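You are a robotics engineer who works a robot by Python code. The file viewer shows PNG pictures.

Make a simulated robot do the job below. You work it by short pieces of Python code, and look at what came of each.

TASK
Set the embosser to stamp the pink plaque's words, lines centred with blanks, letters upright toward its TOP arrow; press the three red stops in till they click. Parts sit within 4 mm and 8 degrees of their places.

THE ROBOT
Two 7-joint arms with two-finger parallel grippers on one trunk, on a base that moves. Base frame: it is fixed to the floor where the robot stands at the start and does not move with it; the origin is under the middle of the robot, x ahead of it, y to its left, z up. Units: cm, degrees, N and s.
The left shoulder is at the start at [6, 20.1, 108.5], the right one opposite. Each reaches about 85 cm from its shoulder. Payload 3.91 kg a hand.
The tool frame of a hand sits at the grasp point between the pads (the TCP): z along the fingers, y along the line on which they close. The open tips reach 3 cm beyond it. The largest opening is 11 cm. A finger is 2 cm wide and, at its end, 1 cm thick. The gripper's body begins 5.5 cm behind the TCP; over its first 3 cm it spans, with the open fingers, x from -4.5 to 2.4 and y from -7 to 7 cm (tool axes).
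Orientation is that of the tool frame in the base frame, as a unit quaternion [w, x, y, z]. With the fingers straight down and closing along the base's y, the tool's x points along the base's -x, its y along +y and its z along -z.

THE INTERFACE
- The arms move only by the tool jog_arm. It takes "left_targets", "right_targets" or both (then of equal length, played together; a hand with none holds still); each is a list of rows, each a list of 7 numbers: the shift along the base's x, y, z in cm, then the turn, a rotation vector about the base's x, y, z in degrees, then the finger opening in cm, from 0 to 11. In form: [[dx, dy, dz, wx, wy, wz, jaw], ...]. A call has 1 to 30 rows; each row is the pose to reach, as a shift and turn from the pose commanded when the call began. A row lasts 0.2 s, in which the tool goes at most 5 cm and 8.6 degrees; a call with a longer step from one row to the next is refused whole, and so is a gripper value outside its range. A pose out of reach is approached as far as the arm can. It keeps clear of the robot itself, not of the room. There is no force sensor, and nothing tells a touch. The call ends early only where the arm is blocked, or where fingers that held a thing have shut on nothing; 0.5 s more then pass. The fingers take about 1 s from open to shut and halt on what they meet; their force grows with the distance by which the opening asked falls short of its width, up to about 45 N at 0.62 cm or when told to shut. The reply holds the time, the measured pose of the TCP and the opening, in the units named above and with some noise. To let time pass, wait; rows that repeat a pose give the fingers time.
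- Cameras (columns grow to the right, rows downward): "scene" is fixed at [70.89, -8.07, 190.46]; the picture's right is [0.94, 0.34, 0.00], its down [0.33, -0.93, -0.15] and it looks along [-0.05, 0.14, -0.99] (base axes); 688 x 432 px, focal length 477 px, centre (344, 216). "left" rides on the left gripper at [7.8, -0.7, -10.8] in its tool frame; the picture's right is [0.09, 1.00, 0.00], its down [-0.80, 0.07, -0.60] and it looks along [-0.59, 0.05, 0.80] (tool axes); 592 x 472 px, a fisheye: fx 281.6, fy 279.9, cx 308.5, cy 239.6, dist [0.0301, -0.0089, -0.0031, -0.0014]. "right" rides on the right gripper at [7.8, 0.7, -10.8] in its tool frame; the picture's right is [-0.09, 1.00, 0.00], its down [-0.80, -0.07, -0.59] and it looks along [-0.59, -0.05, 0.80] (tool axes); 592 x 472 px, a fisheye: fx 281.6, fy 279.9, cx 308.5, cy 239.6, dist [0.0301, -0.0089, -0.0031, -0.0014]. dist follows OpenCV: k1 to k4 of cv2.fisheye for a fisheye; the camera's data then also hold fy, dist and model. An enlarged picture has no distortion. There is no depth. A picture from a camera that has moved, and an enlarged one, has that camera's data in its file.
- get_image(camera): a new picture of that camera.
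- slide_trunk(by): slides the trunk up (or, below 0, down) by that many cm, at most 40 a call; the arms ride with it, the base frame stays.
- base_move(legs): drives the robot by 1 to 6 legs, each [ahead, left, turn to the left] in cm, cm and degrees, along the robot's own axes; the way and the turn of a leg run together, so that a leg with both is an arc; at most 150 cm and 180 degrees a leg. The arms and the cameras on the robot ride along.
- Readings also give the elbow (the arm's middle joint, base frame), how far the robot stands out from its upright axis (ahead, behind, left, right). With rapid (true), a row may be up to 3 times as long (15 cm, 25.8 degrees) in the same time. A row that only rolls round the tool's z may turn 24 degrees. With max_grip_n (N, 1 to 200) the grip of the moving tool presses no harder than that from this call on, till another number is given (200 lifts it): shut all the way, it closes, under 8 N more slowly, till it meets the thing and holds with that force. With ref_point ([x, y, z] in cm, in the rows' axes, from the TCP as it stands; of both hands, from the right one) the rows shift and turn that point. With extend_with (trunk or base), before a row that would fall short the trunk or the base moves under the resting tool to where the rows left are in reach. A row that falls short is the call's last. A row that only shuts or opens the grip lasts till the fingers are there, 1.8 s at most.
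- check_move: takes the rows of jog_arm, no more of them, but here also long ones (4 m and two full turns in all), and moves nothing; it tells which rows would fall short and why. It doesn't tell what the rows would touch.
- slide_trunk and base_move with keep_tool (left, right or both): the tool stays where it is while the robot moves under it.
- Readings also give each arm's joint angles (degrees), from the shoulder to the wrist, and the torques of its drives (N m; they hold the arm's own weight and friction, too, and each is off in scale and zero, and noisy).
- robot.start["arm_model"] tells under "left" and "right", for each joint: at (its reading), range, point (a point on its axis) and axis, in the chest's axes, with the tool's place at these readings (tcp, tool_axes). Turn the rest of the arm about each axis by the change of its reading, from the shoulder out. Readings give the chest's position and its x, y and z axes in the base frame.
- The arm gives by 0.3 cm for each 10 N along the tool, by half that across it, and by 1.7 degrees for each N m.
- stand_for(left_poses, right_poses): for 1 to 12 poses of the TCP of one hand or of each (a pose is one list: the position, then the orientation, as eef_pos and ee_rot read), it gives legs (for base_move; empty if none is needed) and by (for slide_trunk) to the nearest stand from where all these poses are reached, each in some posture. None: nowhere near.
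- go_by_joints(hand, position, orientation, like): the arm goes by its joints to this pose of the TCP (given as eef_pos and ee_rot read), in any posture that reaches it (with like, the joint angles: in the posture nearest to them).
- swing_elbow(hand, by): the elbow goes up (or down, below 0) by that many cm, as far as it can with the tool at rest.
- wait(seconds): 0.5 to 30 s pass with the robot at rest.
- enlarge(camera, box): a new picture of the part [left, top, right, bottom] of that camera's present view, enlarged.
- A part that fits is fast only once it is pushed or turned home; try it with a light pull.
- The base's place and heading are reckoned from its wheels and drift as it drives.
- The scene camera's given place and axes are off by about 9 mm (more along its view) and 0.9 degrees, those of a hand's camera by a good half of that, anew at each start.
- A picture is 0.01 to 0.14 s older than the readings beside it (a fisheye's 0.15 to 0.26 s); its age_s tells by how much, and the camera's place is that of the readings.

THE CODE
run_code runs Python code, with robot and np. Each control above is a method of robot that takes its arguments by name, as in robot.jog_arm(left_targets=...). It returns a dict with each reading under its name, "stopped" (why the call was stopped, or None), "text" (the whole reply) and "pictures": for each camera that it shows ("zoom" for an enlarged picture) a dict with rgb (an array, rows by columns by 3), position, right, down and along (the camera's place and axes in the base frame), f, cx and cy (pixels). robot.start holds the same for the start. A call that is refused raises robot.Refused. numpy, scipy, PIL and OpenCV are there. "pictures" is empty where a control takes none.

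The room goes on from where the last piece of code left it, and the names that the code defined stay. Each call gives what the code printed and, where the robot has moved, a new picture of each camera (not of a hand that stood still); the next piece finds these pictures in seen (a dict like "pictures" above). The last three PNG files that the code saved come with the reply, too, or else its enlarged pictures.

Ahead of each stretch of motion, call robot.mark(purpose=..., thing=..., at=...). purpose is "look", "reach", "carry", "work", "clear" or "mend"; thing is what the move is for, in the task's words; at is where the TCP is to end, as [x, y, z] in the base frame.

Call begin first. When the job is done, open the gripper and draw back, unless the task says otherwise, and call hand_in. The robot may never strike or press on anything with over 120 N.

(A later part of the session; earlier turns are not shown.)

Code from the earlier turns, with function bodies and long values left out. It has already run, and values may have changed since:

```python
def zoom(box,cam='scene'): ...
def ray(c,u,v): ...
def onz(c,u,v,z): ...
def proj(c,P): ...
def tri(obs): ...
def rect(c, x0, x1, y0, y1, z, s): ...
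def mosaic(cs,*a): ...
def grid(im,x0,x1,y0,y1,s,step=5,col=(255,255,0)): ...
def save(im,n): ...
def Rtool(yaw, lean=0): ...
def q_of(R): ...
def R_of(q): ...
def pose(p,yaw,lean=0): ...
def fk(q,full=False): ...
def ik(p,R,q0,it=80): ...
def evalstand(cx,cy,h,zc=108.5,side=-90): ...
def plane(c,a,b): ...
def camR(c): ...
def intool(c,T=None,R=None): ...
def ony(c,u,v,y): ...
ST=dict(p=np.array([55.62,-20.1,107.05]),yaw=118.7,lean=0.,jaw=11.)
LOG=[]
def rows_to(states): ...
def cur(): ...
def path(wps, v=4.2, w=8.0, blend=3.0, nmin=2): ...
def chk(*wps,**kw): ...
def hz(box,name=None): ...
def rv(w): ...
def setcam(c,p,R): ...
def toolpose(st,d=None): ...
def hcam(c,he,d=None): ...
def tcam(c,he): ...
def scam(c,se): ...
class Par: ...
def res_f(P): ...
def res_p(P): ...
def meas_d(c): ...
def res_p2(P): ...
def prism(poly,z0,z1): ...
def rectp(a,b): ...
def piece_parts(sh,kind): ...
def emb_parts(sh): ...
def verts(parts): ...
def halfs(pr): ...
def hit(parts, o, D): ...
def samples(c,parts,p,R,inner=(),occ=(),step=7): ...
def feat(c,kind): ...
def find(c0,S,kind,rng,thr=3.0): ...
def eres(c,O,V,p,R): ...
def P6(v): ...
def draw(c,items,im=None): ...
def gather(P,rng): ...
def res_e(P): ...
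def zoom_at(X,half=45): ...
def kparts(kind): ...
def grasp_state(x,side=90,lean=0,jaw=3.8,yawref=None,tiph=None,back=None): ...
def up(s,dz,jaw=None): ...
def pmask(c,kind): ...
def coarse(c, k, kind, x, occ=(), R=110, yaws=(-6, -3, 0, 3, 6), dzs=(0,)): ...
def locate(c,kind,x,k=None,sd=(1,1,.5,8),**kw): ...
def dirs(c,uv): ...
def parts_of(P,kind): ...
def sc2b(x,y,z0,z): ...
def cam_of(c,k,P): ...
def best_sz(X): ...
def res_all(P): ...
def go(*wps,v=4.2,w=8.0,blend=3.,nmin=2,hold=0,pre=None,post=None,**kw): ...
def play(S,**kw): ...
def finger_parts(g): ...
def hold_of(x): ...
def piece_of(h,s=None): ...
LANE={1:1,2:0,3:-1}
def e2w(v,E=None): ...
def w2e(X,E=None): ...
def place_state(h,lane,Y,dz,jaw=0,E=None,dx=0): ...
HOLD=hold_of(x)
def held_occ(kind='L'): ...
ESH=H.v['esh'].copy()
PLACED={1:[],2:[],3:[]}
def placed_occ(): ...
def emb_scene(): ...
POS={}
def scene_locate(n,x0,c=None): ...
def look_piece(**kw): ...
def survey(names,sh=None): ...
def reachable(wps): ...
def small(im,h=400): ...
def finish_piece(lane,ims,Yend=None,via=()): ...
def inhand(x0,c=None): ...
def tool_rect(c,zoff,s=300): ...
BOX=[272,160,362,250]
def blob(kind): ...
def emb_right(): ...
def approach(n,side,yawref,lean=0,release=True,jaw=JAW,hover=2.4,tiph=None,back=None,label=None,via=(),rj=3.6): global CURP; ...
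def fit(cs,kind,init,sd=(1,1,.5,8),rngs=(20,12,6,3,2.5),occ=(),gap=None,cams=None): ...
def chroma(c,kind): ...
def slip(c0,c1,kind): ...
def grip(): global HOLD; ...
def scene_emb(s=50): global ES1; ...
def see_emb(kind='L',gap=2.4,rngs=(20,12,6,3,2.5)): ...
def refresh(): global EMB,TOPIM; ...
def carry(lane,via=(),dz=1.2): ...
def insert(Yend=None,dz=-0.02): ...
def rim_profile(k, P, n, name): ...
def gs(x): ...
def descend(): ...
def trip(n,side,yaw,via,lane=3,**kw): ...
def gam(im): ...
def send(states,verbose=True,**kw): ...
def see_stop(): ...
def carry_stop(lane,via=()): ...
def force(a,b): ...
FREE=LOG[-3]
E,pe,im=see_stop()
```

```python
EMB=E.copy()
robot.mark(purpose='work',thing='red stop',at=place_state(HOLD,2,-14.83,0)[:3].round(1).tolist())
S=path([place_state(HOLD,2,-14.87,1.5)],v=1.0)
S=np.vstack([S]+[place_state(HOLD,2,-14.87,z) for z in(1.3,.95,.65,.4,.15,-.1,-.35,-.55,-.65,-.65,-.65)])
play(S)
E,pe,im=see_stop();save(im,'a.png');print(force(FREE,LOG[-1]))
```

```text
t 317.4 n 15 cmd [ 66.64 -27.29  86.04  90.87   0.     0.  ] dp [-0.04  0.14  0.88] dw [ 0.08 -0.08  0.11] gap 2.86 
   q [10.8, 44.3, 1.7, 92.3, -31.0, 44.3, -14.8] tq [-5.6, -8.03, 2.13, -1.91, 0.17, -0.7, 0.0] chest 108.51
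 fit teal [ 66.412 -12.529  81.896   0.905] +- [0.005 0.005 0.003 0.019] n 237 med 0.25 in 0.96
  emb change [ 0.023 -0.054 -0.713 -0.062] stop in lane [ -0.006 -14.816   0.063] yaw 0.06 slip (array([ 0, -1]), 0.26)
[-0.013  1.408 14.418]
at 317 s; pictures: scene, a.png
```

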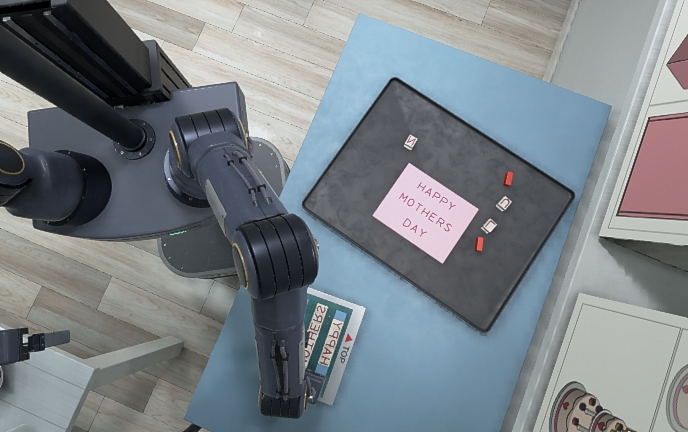

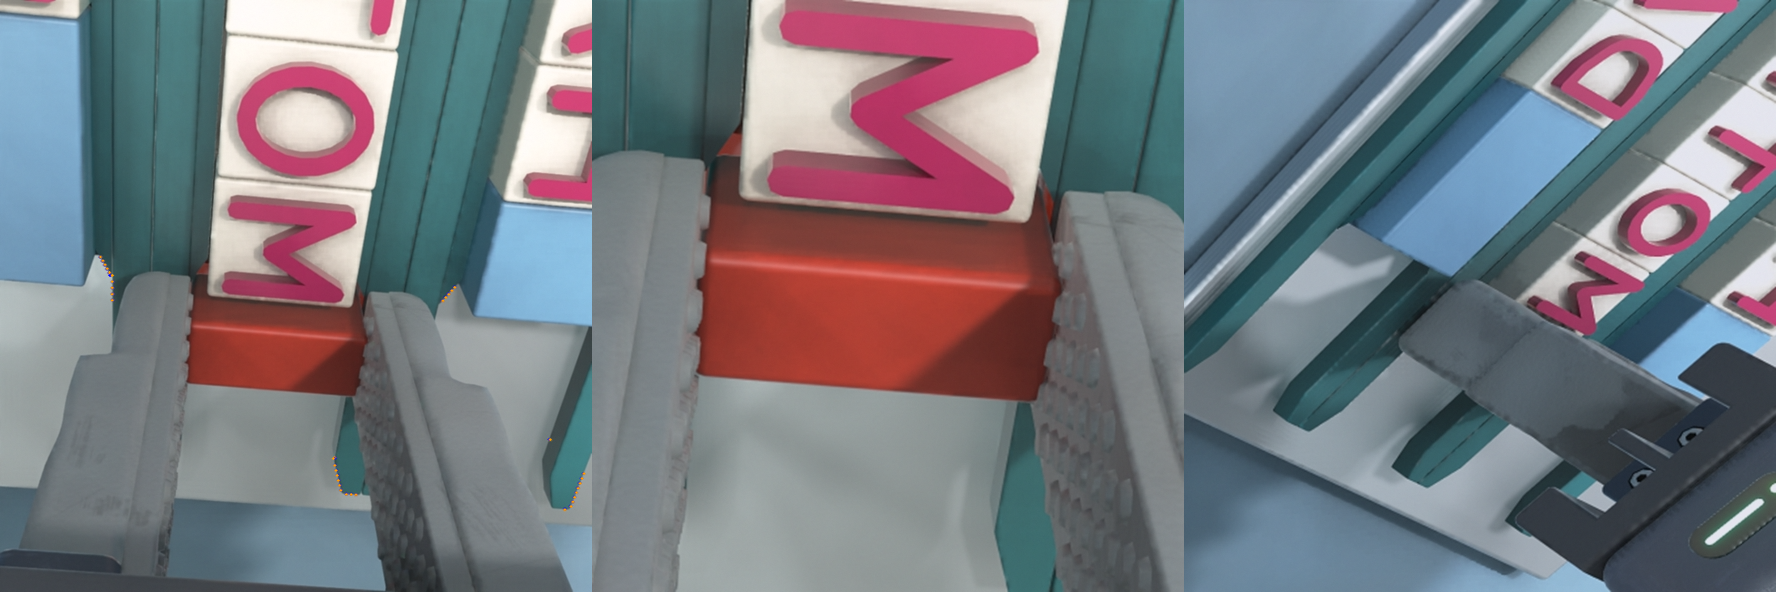

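```python
t=place_state(HOLD,2,-15.02,.14);print(t)
go(t,v=.5,hold=2)
E,pe,im=see_stop();save(im,'a.png');print(force(FREE,LOG[-1]))
```

```text
[ 66.647 -27.443  86.829  90.867   0.      0.   ]
t 318.9 n 7 cmd [ 66.65 -27.44  86.83  90.87   0.     0.  ] dp [-0.04  0.18  0.  ] dw [ 0.24  0.24 -0.06] gap 2.86 
   q [10.7, 44.3, 1.8, 92.1, -30.8, 44.6, -14.9] tq [-8.72, -14.06, 3.81, -5.64, 0.07, -0.57, -0.02] chest 108.49
 fit teal [ 66.396 -12.689  82.673   0.978] +- [0.004 0.004 0.002 0.017] n 429 med 0.26 in 0.84
  emb change [ 0.007 -0.214  0.064  0.011] stop in lane [ -0.007 -14.806   0.076] yaw -0.01 slip (array([ 0, -1]), 0.27)
[-0.501  3.232  0.314]
at 319 s; pictures: scene, a.png
```

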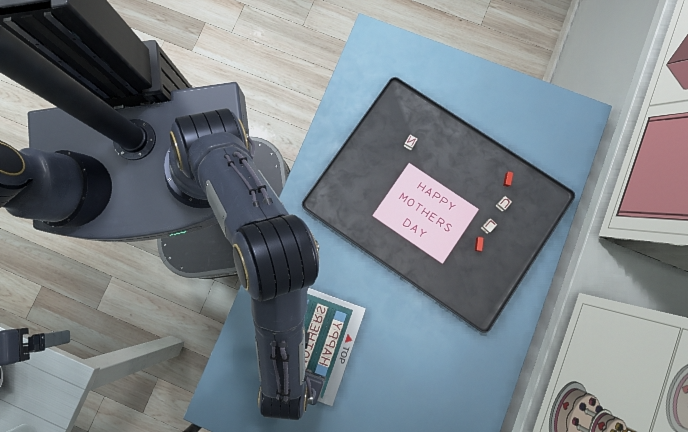

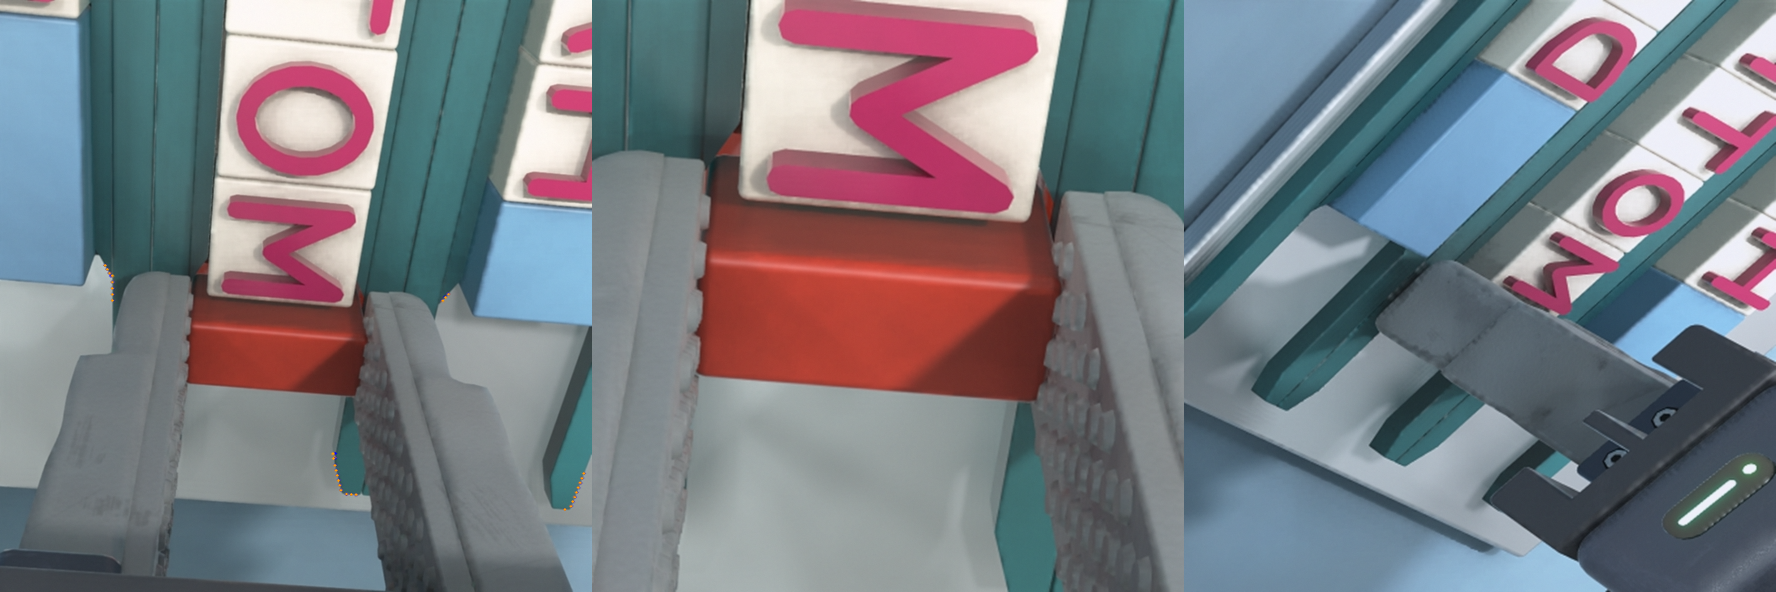

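```python
send([place_state(HOLD,2,-14.82,0.0)],verbose=False);PLACED[2].append('stop');LASTLABEL='red stop'
POS['st2'][2]=82.3;POS['st1'][2]=82.3
im=approach('st2',90,192,jaw=3.9,tiph=1.1,back=0.0,rj=3.7);ims=[im]
if CURP['q'][0]>110 and np.abs(CURP['shift'][:3]).max()<.6:
    ok,im=descend();ims.append(im)
    if ok: ims.append(grip());refresh();save(TOPIM,'b.png')
save(small(np.hstack(ims)),'a.png')
```

```text
st2 scene fit stop [ 94.592  12.382  82.15  102.049] +- [0.004 0.006 0.    0.238] n 82 med 0.48 in 0.9
t 324.6 n 19 cmd [ 94.15  11.91  88.8  191.79   0.     3.9 ] dp [0.06 0.01 0.04] dw [-0.01  0.11 -0.09] gap 3.96 
   q [55.9, 41.6, -14.9, 62.5, 2.0, 58.6, 6.7] tq [-3.84, -17.44, -0.15, -5.94, 0.02, 0.05, -0.02] chest 108.52
 fit stop [ 94.215  12.034  82.313 102.223] +- [0.003 0.002 0.008 0.044] n 250 med 0.24 in 0.9
  shift [0.069 0.128 0.013 0.431] to grasp [ 0.069  0.128 -2.387  0.431]
t 325.9 n 6 cmd [ 94.22  12.03  86.41 192.22   0.     3.9 ] dp [-0.05  0.13  0.04] dw [0.09 0.24 0.07] gap 3.96 
   q [56.7, 44.2, -14.8, 62.1, 2.5, 56.4, 6.8] tq [-3.99, -17.71, -0.24, -5.93, 0.0, -0.03, 0.0] chest 108.52
 fit stop [ 94.175  12.027  82.32  102.295] +- [0.003 0.001 0.005 0.041] n 272 med 0.25 in 0.76
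  shift [-0.04  -0.006  0.007  0.072] to grasp [-0.04  -0.006  0.007  0.072]
  gap 2.89
 fit stop [ 94.231  11.992  82.357 102.417] +- [0.004 0.003 0.008 0.043] n 208 med 0.22 in 0.77
  hold [ 0.006 -0.041  4.093] [0.044 0.006 4.057] 89.81
  y mismatch 0.064
 fit teal [ 66.479 -12.562  82.546   0.974] +- [0.002 0.002 0.    0.01 ] n 939 med 0.23 in 0.96
  emb moved [-0.111  1.526 -0.     2.677]
at 327 s; pictures: scene, left, b.png, a.png
```

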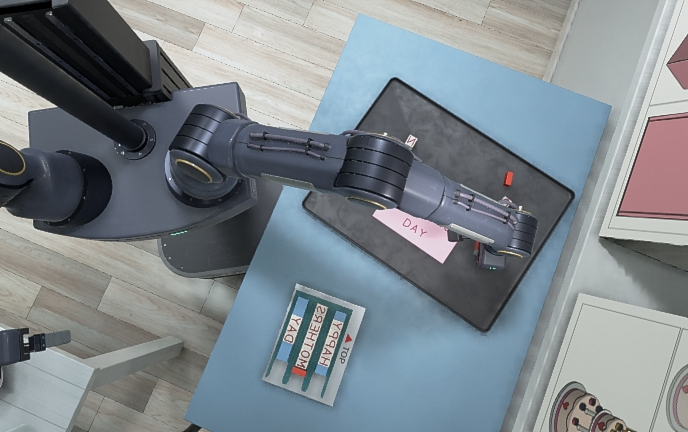

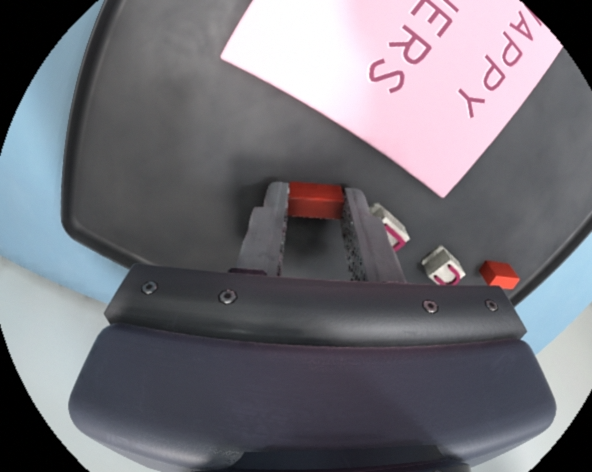

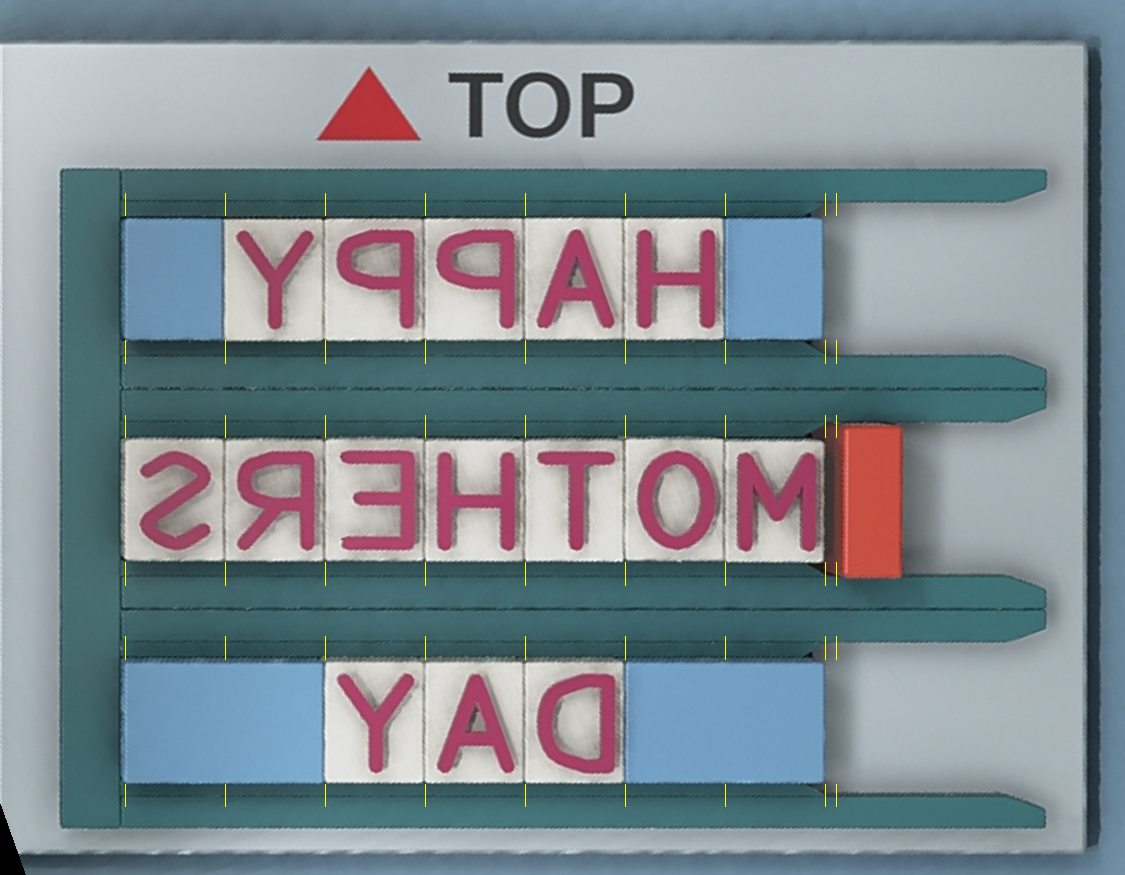

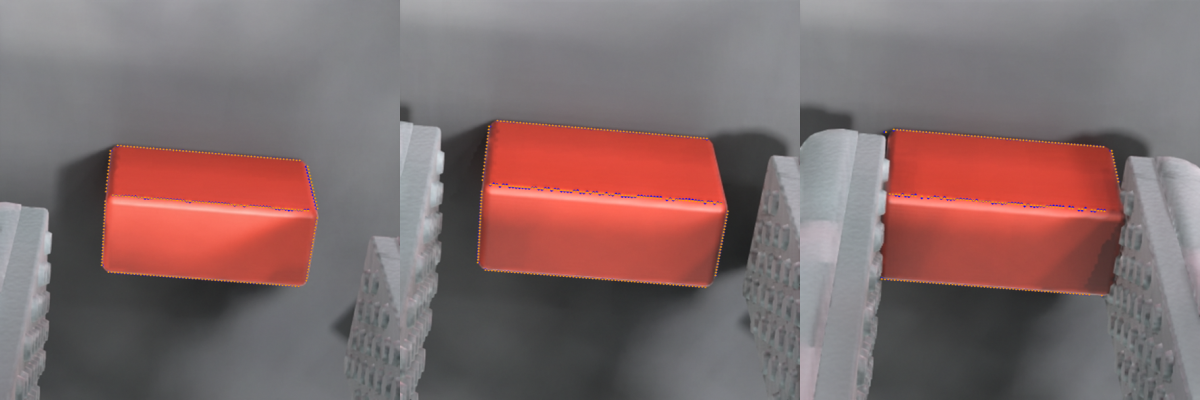

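```python
HOLD['off']=np.array([.006,.02,4.11])
E,pe,im=carry_stop(1);save(small(im),'a.png');FREE=LOG[-1]
def press_stop(E):
    global EMB
    EMB=E.copy();l=CURP['lane']
    robot.mark(purpose='work',thing='red stop',at=place_state(HOLD,l,-14.83,0)[:3].round(1).tolist())
    go(place_state(HOLD,l,-14.89,.68),place_state(HOLD,l,-14.89,-.55),v=.4,blend=.1,hold=2)
    E,pe,im=see_stop();save(small(im),'b.png');print(force(FREE,LOG[-1]));return pe
def pull_stop(pe):
    l=CURP['lane'];go(place_state(HOLD,l,pe[1]-.22,pe[2]+.06),v=.5,hold=2)
    E,p2,im=see_stop();save(small(im),'c.png');print(force(FREE,LOG[-1]),'moved',p2-pe);return p2
if abs(pe[0])<.25 and abs(pe[1]+15.3)<.3:
    pe=press_stop(E)
    if pe[2]<.2: p2=pull_stop(pe)
```

```text
fit teal [ 66.479 -12.563  82.546   0.974] +- [0.002 0.002 0.    0.01 ] n 931 med 0.23 in 0.96
  emb moved [-0.111  1.526 -0.     2.677]
t 331.2 n 19 cmd [ 71.17 -27.68  87.58  90.97   0.     0.  ] dp [-0.06  0.02  0.14] dw [0.32 0.16 0.16] gap 2.89 
   q [13.7, 45.7, 1.4, 84.1, -27.7, 49.3, -22.3] tq [-7.8, -14.83, 2.72, -4.74, 0.02, 0.02, 0.03] chest 108.24
 fit teal [ 66.35  -12.529  82.506   1.067] +- [0.005 0.005 0.004 0.022] n 356 med 0.25 in 0.94
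  emb change [-0.089 -0.047 -0.064 -0.007] stop in lane [  0.092 -15.254   0.964] yaw 0.01 slip (array([0, 0]), 0.63)
t 333.1 n 9 cmd [ 71.07 -27.31  86.07  90.97   0.     0.  ] dp [0.02 0.09 0.82] dw [ 0.41 -0.08  0.25] gap 2.89 
   q [13.9, 46.4, 0.9, 84.6, -28.2, 48.0, -22.0] tq [-5.99, -8.72, 2.16, -2.66, 0.14, -0.97, 0.04] chest 108.46
 fit teal [ 66.331 -12.613  81.918   1.085] +- [0.005 0.005 0.005 0.022] n 323 med 0.24 in 0.84
  emb change [-0.019 -0.084 -0.589  0.018] stop in lane [  0.016 -14.808   0.039] yaw -0.02 slip (array([ 0, -1]), 0.48)
[-0.857  2.815 14.684]
t 334.4 n 6 cmd [ 71.07 -27.45  86.72  90.97   0.     0.  ] dp [0.03 0.19 0.17] dw [ 0.41 -0.08  0.17] gap 2.89 
   q [13.8, 46.2, 0.9, 84.8, -28.2, 48.0, -21.9] tq [-9.06, -13.71, 3.93, -5.05, 0.22, -0.66, 0.06] chest 108.42
 fit teal [ 66.341 -12.751  82.559   1.05 ] +- [0.005 0.005 0.005 0.022] n 322 med 0.23 in 0.87
  emb change [-0.009 -0.221  0.053 -0.017] stop in lane [  0.017 -14.806   0.046] yaw 0.02 slip (array([ 0, -1]), 0.48)
[0.592 3.664 2.535] moved [0.001 0.002 0.007]
at 334 s; pictures: scene, left, a.png, b.png, c.png
```

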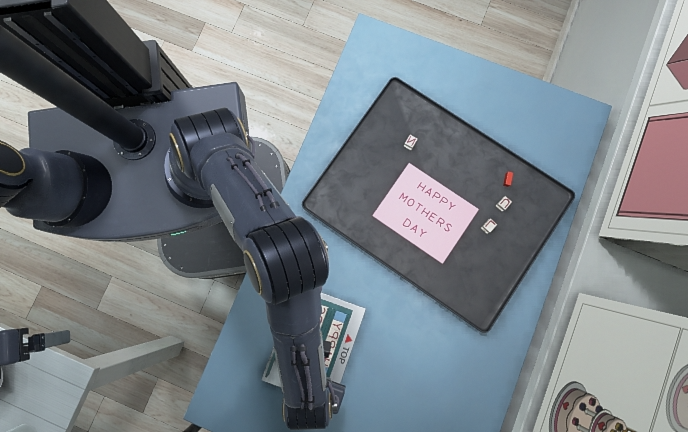

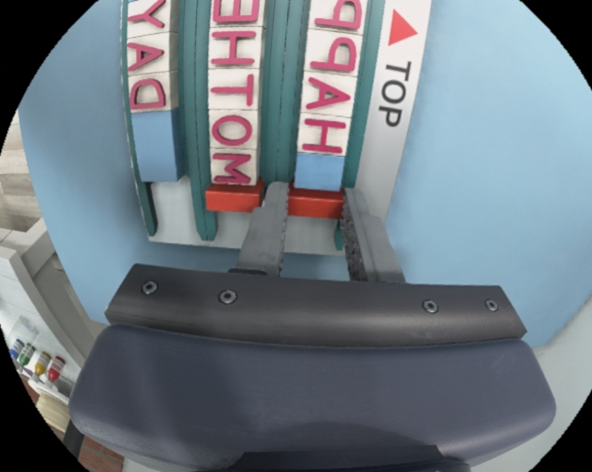

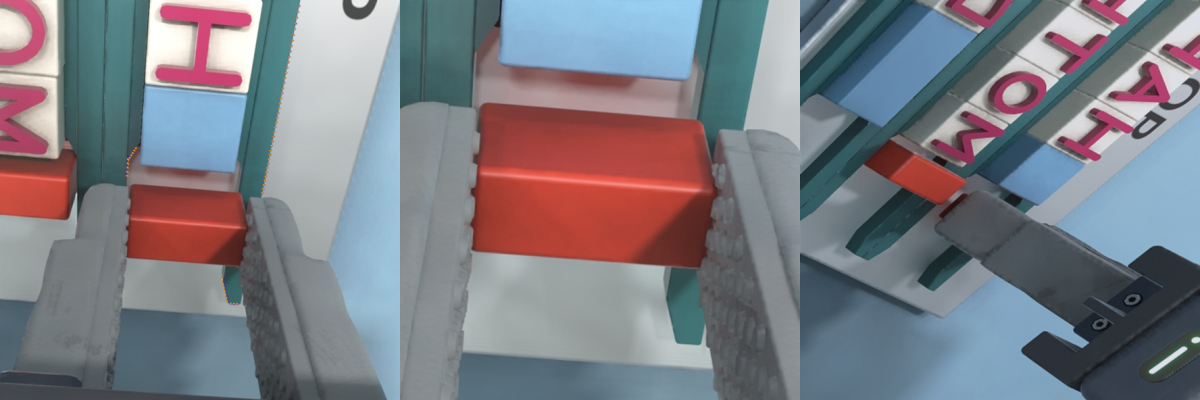

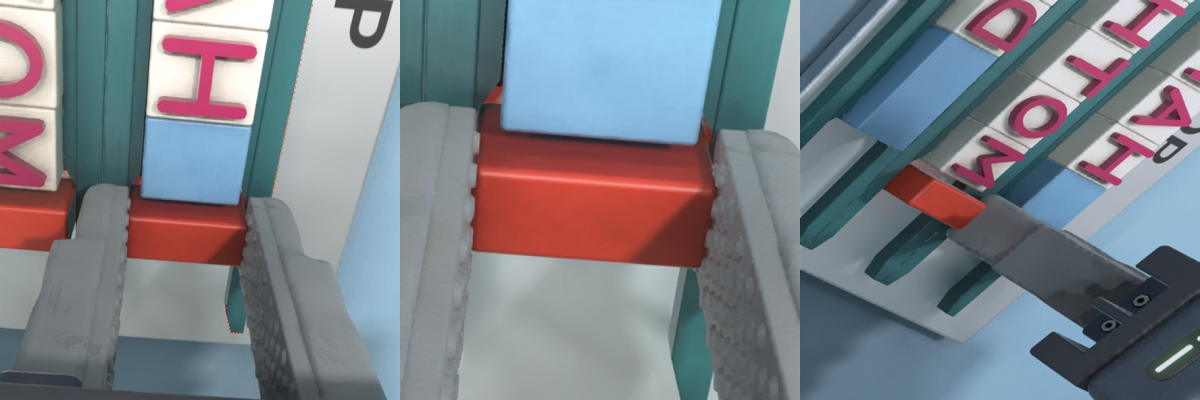

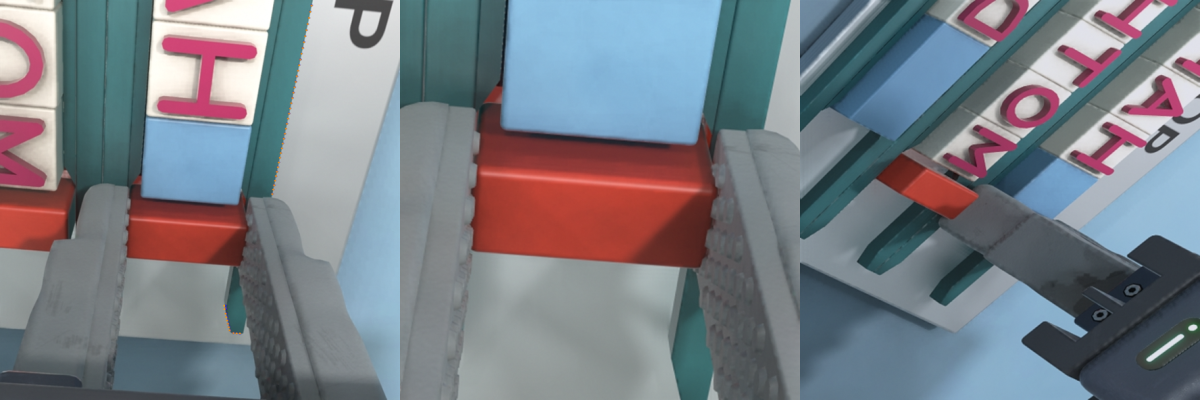

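```python
t=place_state(HOLD,1,-14.82,0.0,dx=.06)
robot.mark(purpose='clear',thing='red stop',at=up(t,4.5)[:3].round(1).tolist())
send([t,up(t,0,3.35)]);PLACED[1].append('stop')
c=hz([240,160,370,290]);save(c['rgb'],'a.png');print(force(FREE,LOG[-1]))
```

```text
t 335.4 n 2 cmd [ 71.13 -27.24  86.62  90.97   0.     3.35] dp [-0.12 -0.07  0.12] dw [ 0.   -0.16  0.01] gap 3.34 
   q [14.0, 46.1, 0.9, 85.3, -28.2, 47.1, -22.0] tq [-7.89, -15.07, 2.66, -4.34, -0.02, -0.09, 0.05] chest 108.42
[ 0.499 -0.594 -0.726]
at 335 s; pictures: scene, left, a.png
```

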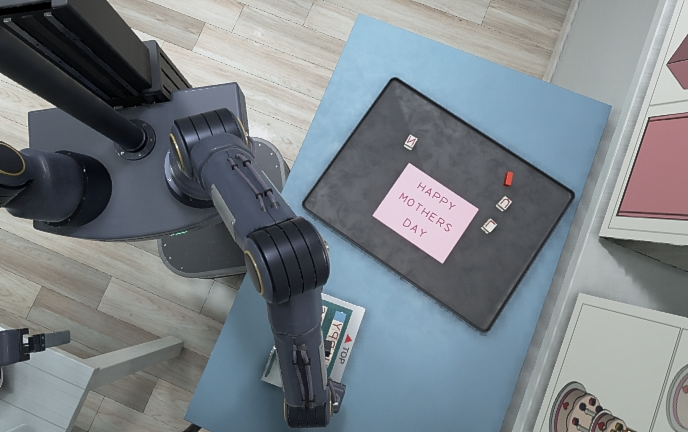

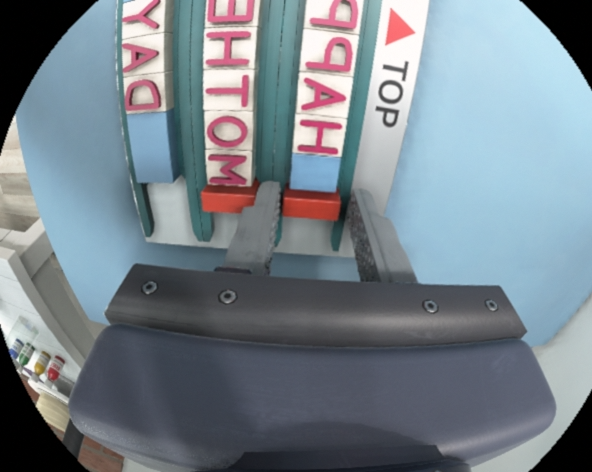

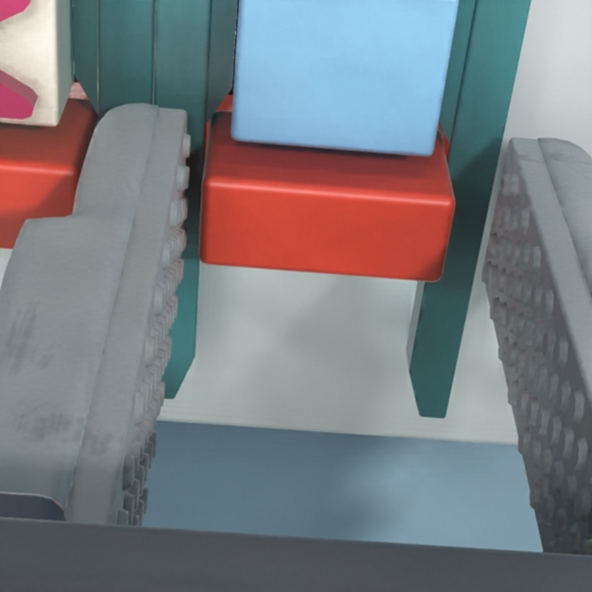

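```python
c_old=c
def stops_fit(lanes,gap):
    cs=[hz([235,110,405,280]),hz([170,20,470,290])];xl=w2e(ST['p'])[0]
    cs+=[zoom_at(e2w([w*ESH[0],-15.8,.3]),55) for w in(-1.45,-.5,.5,1.45) if 3.5<abs(w*ESH[0]-xl)<8]
    E,im,q=fit(cs,'teal',EMB,occ=placed_occ(),gap=gap,rngs=(25,16,10,6,3,2.5));print('tool in emb',w2e(ST['p'],E));ims=[]
    for l in lanes:
        x0=np.r_[e2w([LANE[l]*ESH[0],-14.85,0],E),E[3]];c=zoom_at(x0[:3]+[0,0,1]);x,im,q=fit([c],'stop',x0,sd=(.3,.3,.0005,3),gap=gap,rngs=(10,6,3,2.5));print(l,w2e(x,E),x[3]-E[3]);ims.append(im)
    return np.hstack(ims)
i0=stops_fit([2,1],3.8)
r=robot.wait(seconds=.5);print(r['left_finger_gap'],r['left_eef_pos'],r['left_joint torques'])
c=hz([240,160,370,290]);save(np.hstack([c_old['rgb'],c['rgb']]),'a.png');i1=stops_fit([2,1],3.4);save(np.vstack([i0,i1]),'b.png')
```

```text
fit teal [ 66.24  -12.569  82.565   0.818] +- [0.004 0.005 0.003 0.018] n 359 med 0.17 in 0.96
tool in emb [  4.679 -14.743   4.052]
 fit stop [ 66.463 -27.403  82.565   0.968] +- [0.001 0.001 0.    0.07 ] n 140 med 0.26 in 0.8
2 [  0.011 -14.836   0.   ] 0.14991619062557637
 fit stop [ 70.905 -27.323  82.565   1.069] +- [0.001 0.001 0.    0.049] n 218 med 0.53 in 0.74
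1 [  4.454 -14.819   0.   ] 0.25160687159431183
3.34 [71.02, -27.3, 86.77] [-7.7, -14.86, 2.78, -4.66, 0.04, -0.01, 0.01]
 fit teal [ 66.356 -12.582  82.637   0.826] +- [0.004 0.005 0.003 0.019] n 348 med 0.23 in 0.94
tool in emb [  4.561 -14.728   3.979]
 fit stop [ 66.575 -27.422  82.637   0.97 ] +- [0.001 0.001 0.    0.063] n 150 med 0.26 in 0.86
2 [  0.006 -14.842   0.   ] 0.14405131336071508
 fit stop [ 71.016 -27.346  82.638   1.041] +- [0.001 0.001 0.    0.048] n 226 med 0.51 in 0.74
1 [  4.447 -14.83    0.   ] 0.21488507993187023
at 336 s; pictures: scene, a.png, b.png
```

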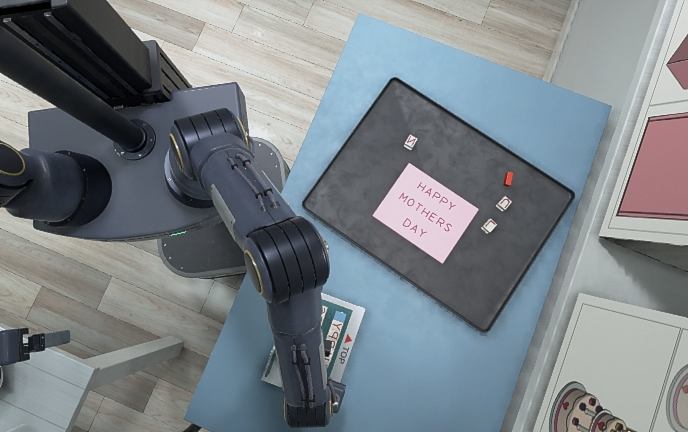

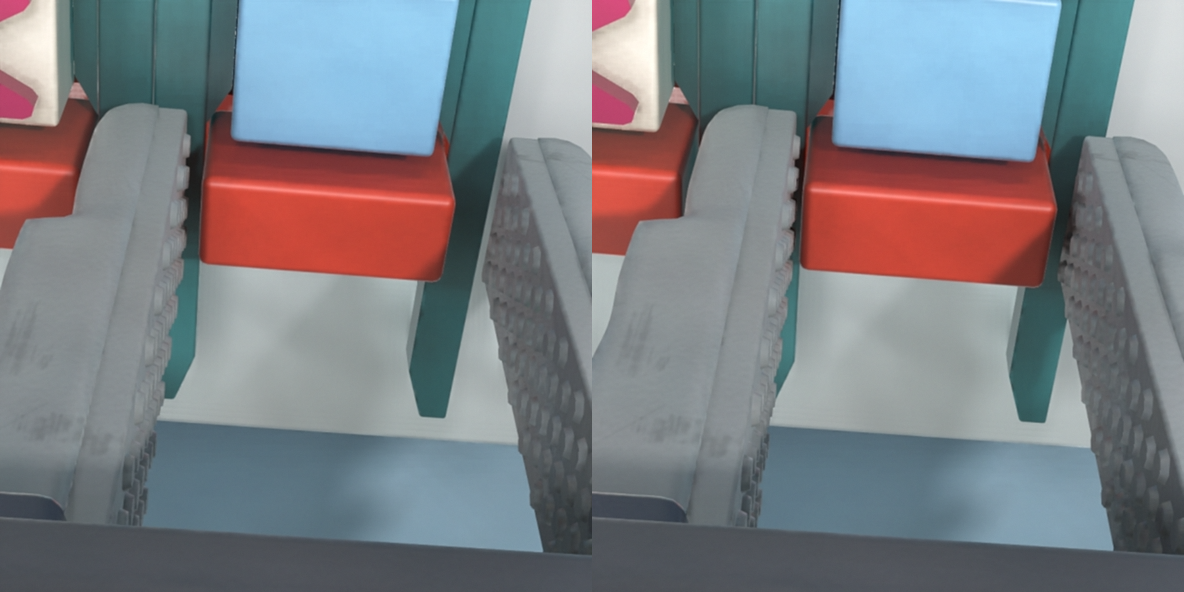

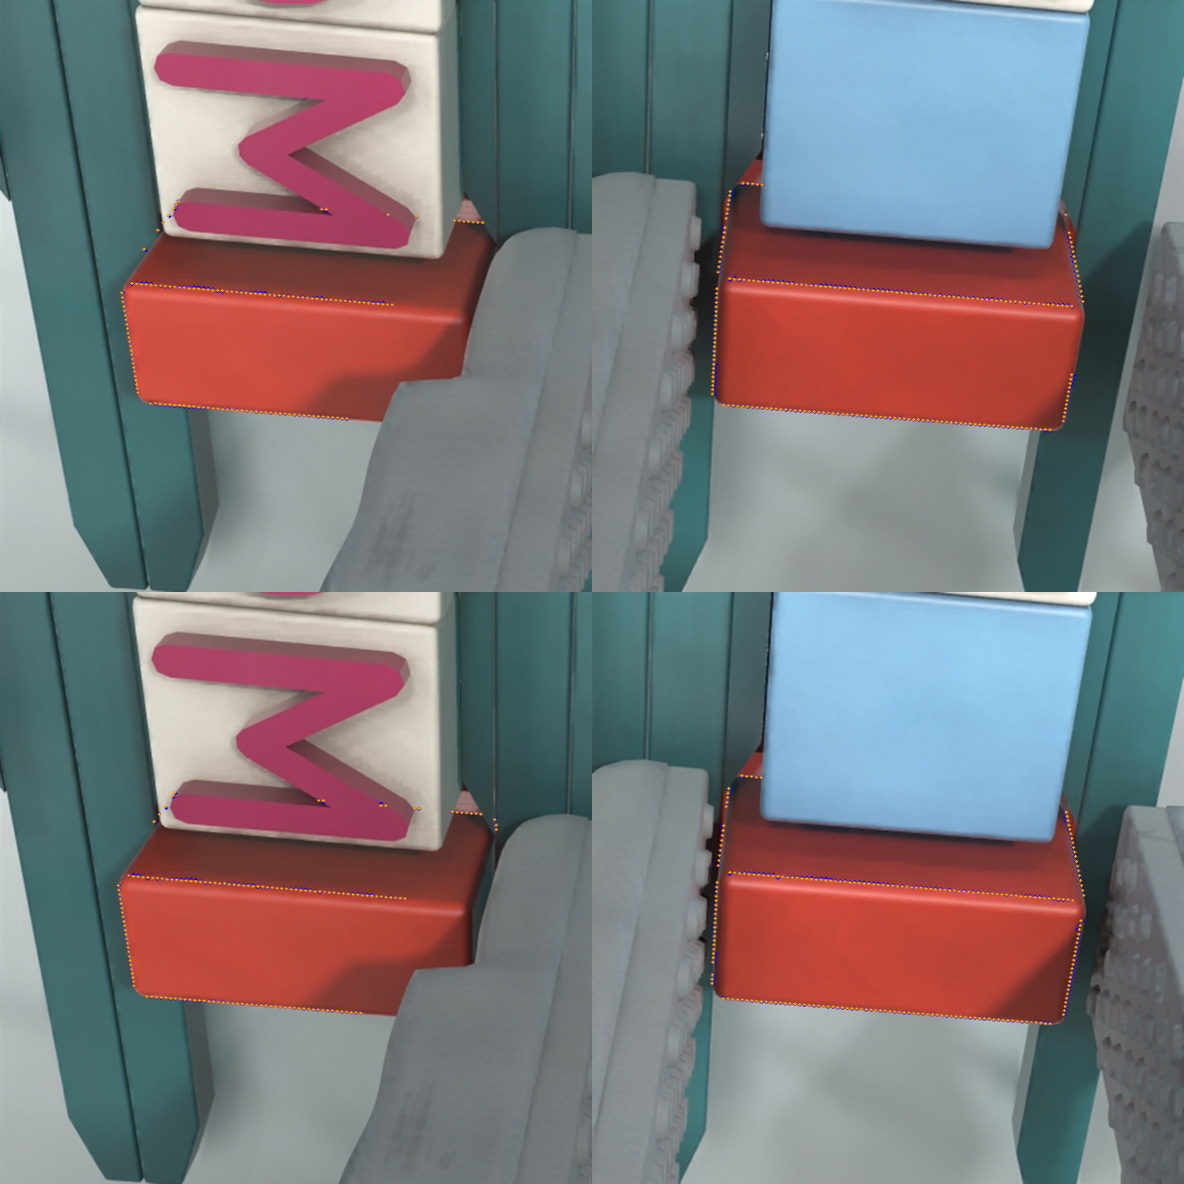

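```python
im=approach('st1',90,187,jaw=3.9,tiph=1.1,back=0.0,rj=3.35,release=False);ims=[im]
if CURP['q'][0]>110 and np.abs(CURP['shift'][:3]).max()<.6:
    ok,im=descend();ims.append(im)
    if ok: ims.append(grip());refresh();save(TOPIM,'b.png')
save(small(np.hstack(ims)),'a.png')
```

```text
st1 scene fit stop [96.157 28.921 82.15  96.769] +- [0.004 0.006 0.    0.254] n 83 med 0.29 in 0.76
t 340.1 n 21 cmd [ 95.67  28.31  88.8  186.96   0.     3.9 ] dp [-0.15  0.12  0.07] dw [-0.12  0.11 -0.2 ] gap 3.96 
   q [75.0, 48.8, -13.8, 43.7, 8.4, 68.3, -16.1] tq [-2.17, -19.45, -0.64, -6.36, -0.02, -0.08, -0.01] chest 108.43
 fit stop [95.778 28.344 82.205 97.339] +- [0.004 0.001 0.008 0.049] n 221 med 0.23 in 0.81
  shift [ 0.103  0.039 -0.095  0.377] to grasp [ 0.103  0.039 -2.495  0.377]
t 341.4 n 6 cmd [ 95.78  28.34  86.31 187.34   0.     3.9 ] dp [-0.11 -0.    0.06] dw [-0.11 -0.12 -0.12] gap 3.96 
   q [75.3, 51.4, -13.7, 43.1, 8.7, 66.4, -15.6] tq [-0.94, -18.68, -0.56, -6.67, 0.05, -0.09, -0.04] chest 108.43
 fit stop [95.741 28.381 82.287 97.228] +- [0.003 0.001 0.005 0.037] n 277 med 0.24 in 0.85
  shift [-0.037  0.037  0.082 -0.111] to grasp [-0.037  0.037  0.082 -0.111]
  gap 2.92
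 fit stop [95.717 28.322 82.308 97.166] +- [0.004 0.003 0.007 0.04 ] n 218 med 0.13 in 0.79
  hold [0.006 0.    4.1  ] [ 0.056 -0.032  4.08 ] 90.06
  y mismatch -0.022
 fit teal [ 66.457 -12.609  82.546   0.789] +- [0.002 0.002 0.    0.01 ] n 848 med 0.22 in 0.95
  emb moved [-0.133  1.48  -0.     2.492]
at 342 s; pictures: scene, left, b.png, a.png
```

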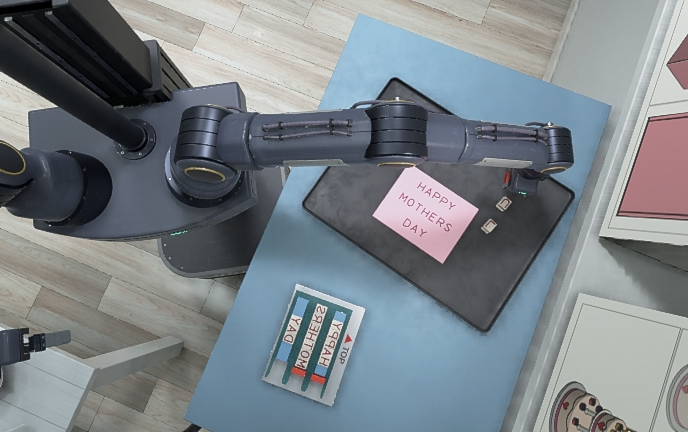

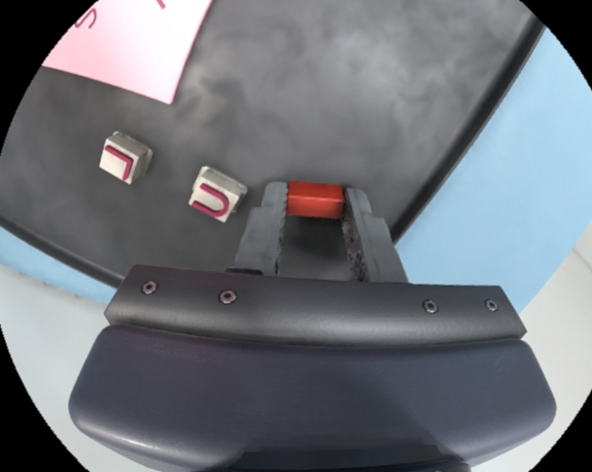

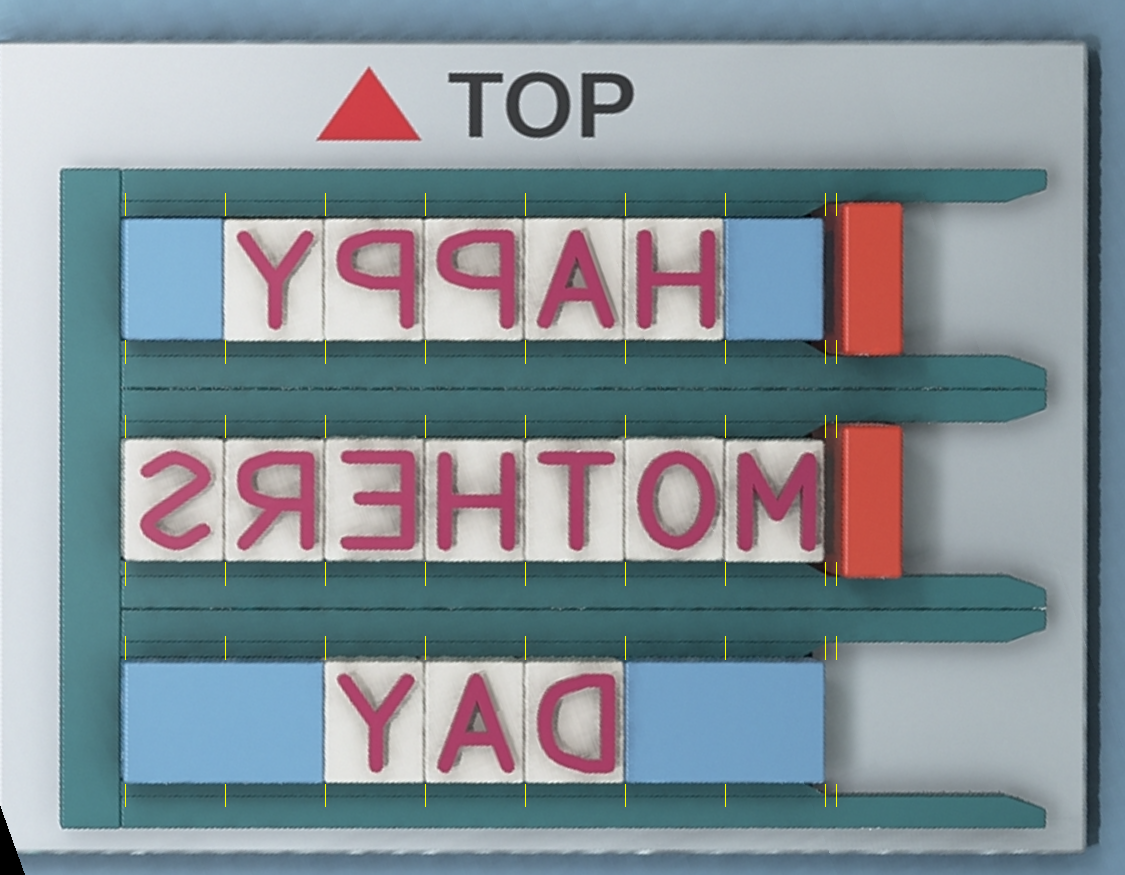

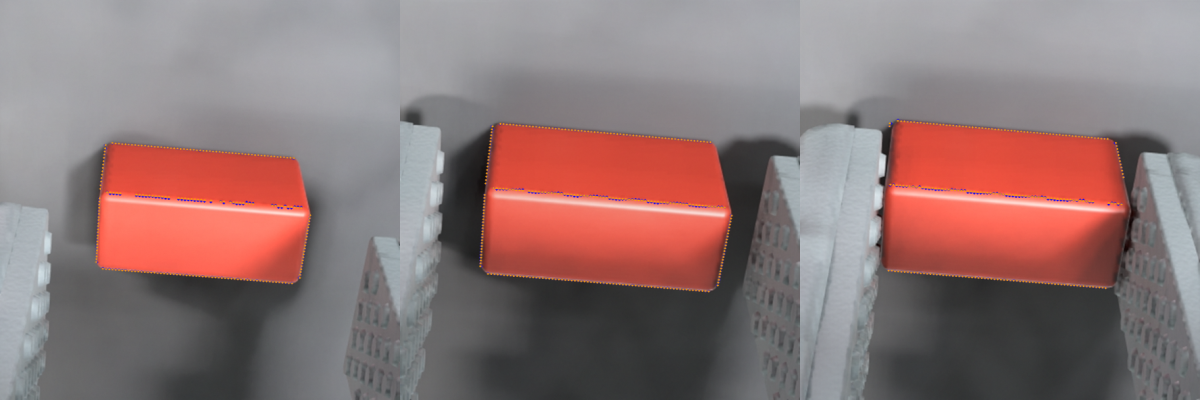

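```python
HOLD['off']=np.array([.006,-.02,4.13])
E,pe,im=carry_stop(3);save(small(im),'a.png');FREE=LOG[-1]
dh,_=slip(CURP['c0'],hz(BOX),'stop')
if abs(pe[0])<.25 and abs(pe[1]+15.3)<.3 and abs(dh[1])<5:
    pe=press_stop(E)
    if pe[2]<.2: p2=pull_stop(pe)
```

```text
fit teal [ 66.457 -12.609  82.546   0.788] +- [0.002 0.002 0.    0.01 ] n 841 med 0.22 in 0.96
  emb moved [-0.133  1.479 -0.     2.491]
t 347.2 n 22 cmd [ 62.22 -27.92  87.6   90.79   0.     0.  ] dp [-0.06  0.05  0.12] dw [-0.08  0.08  0.18] gap 2.88 
   q [6.0, 42.7, 2.4, 97.6, -32.6, 42.8, -7.2] tq [-7.24, -13.51, 2.9, -4.11, 0.04, 0.01, 0.01] chest 108.61
 fit teal [ 66.596 -12.532  82.62    0.666] +- [0.006 0.006 0.005 0.027] n 289 med 0.24 in 0.9
  emb change [ 0.179 -0.003  0.05  -0.222] stop in lane [ -0.12  -15.312   0.85 ] yaw 0.22 slip (array([ 0, -1]), 0.52)
t 349.1 n 9 cmd [ 62.34 -27.49  86.2   90.57   0.     0.  ] dp [-0.16  0.1   0.65] dw [-0.    0.16  0.08] gap 2.88 
   q [6.7, 43.4, 2.1, 97.9, -33.0, 41.8, -7.9] tq [-3.74, -8.93, 0.49, -2.63, -0.23, -0.55, -0.01] chest 108.5
 fit teal [ 66.537 -12.582  82.02    0.956] +- [0.006 0.007 0.006 0.027] n 228 med 0.22 in 0.89
  emb change [-0.059 -0.05  -0.6    0.29 ] stop in lane [ -0.016 -14.818   0.05 ] yaw -0.29 slip (array([ 0, -2]), 0.42)
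[-3.409  0.18  14.099]
t 350.4 n 6 cmd [ 62.34 -27.64  86.86  90.57   0.     0.  ] dp [-0.01  0.01 -0.03] dw [-0.16  0.16  0.08] gap 2.88 
   q [6.6, 43.4, 2.2, 97.9, -33.0, 41.8, -7.8] tq [-6.63, -13.99, 2.56, -3.95, -0.08, -0.06, 0.01] chest 108.44
 fit teal [ 66.478 -12.564  82.66    1.043] +- [0.006 0.006 0.006 0.028] n 264 med 0.24 in 0.92
  emb change [-0.118 -0.033  0.039  0.378] stop in lane [  0.019 -14.978   0.07 ] yaw -0.38 slip (array([ 0, -2]), 0.42)
[-0.711 -1.006 -0.738] moved [ 0.035 -0.16   0.021]
at 350 s; pictures: scene, left, a.png, b.png, c.png
```

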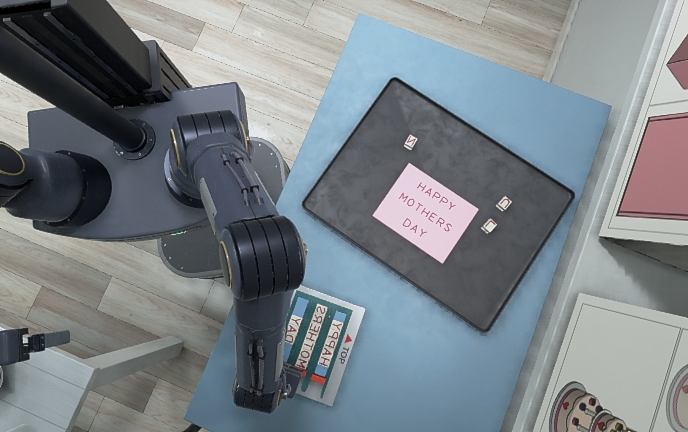

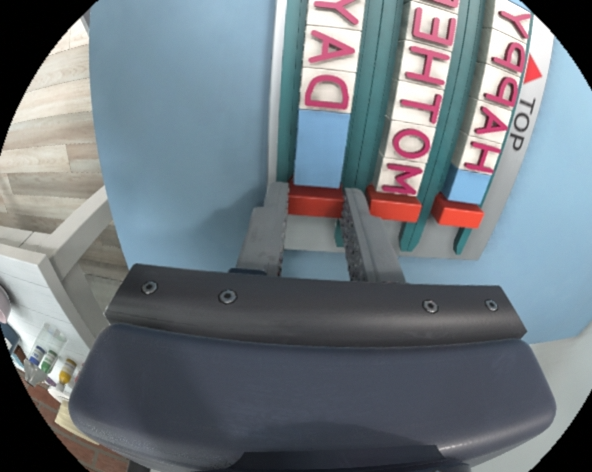

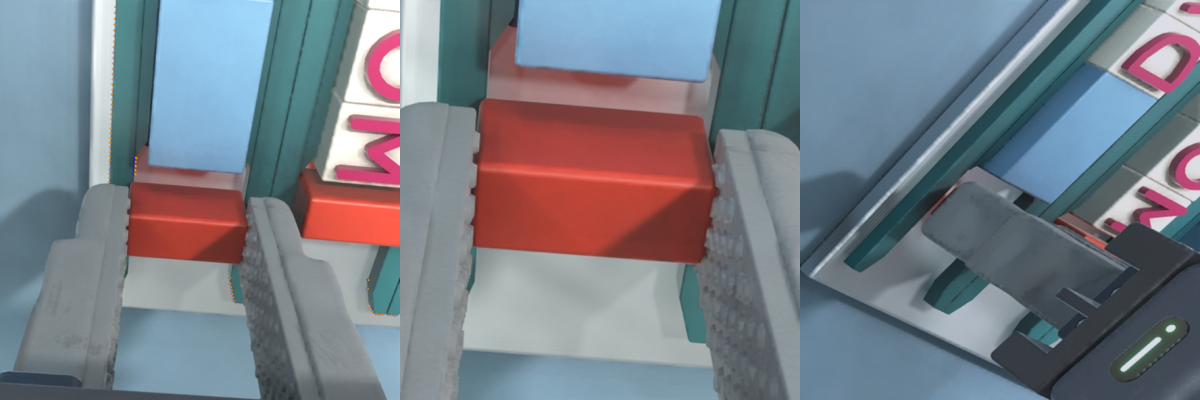

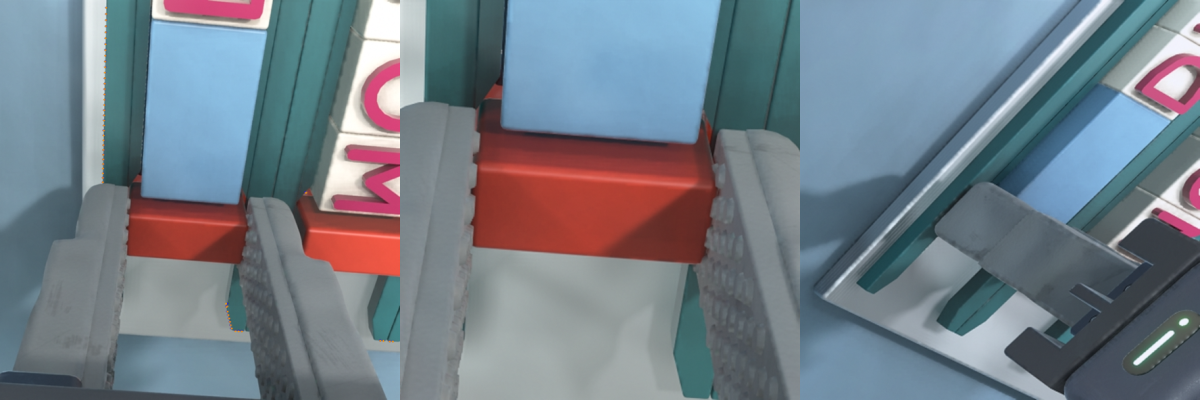

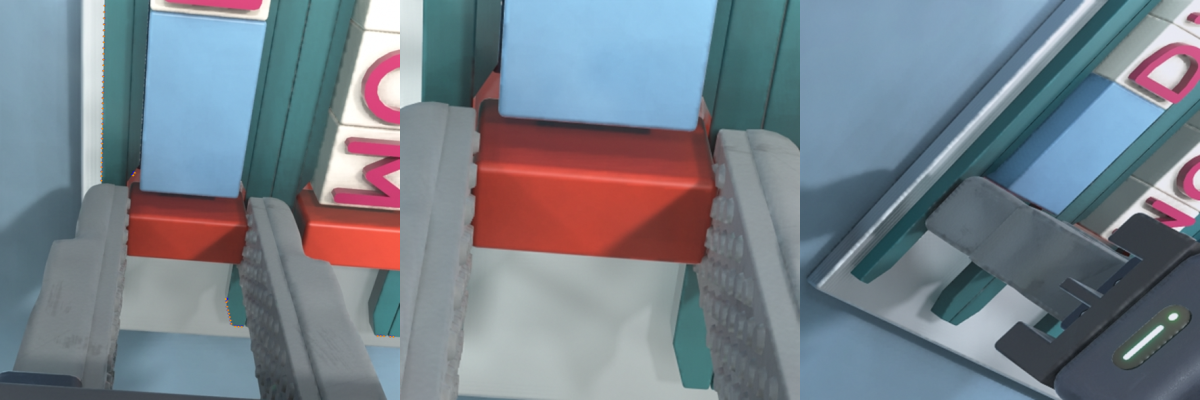

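```python
EMB=E.copy();EMB[2]=82.63
robot.mark(purpose='work',thing='red stop',at=place_state(HOLD,3,-14.83,0)[:3].round(1).tolist())
S=path([place_state(HOLD,3,-14.93,1.5,dx=-.02)],v=1.0)
S=np.vstack([S]+[place_state(HOLD,3,-14.9,z,dx=-.02) for z in(1.3,.95,.65,.4,.15,-.1,-.35,-.55,-.65,-.65,-.65)])
play(S)
E,pe,im=see_stop();save(small(im),'a.png');print(force(FREE,LOG[-1]))
```

```text
t 353.5 n 15 cmd [ 62.32 -27.5   86.11  90.57   0.     0.  ] dp [-0.08  0.07  0.86] dw [-0.08  0.08  0.08] gap 2.88 
   q [6.5, 43.5, 1.9, 97.8, -33.0, 41.8, -7.9] tq [-4.49, -7.64, 1.28, -1.85, -0.02, -0.68, 0.02] chest 108.44
 fit teal [ 66.496 -12.585  81.926   1.038] +- [0.005 0.006 0.005 0.024] n 238 med 0.25 in 0.89
  emb change [-0.1   -0.054 -0.704  0.373] stop in lane [ -0.016 -14.819   0.054] yaw -0.37 slip (array([ 0, -2]), 0.42)
[-1.167  1.087 16.062]
at 354 s; pictures: scene, a.png
```

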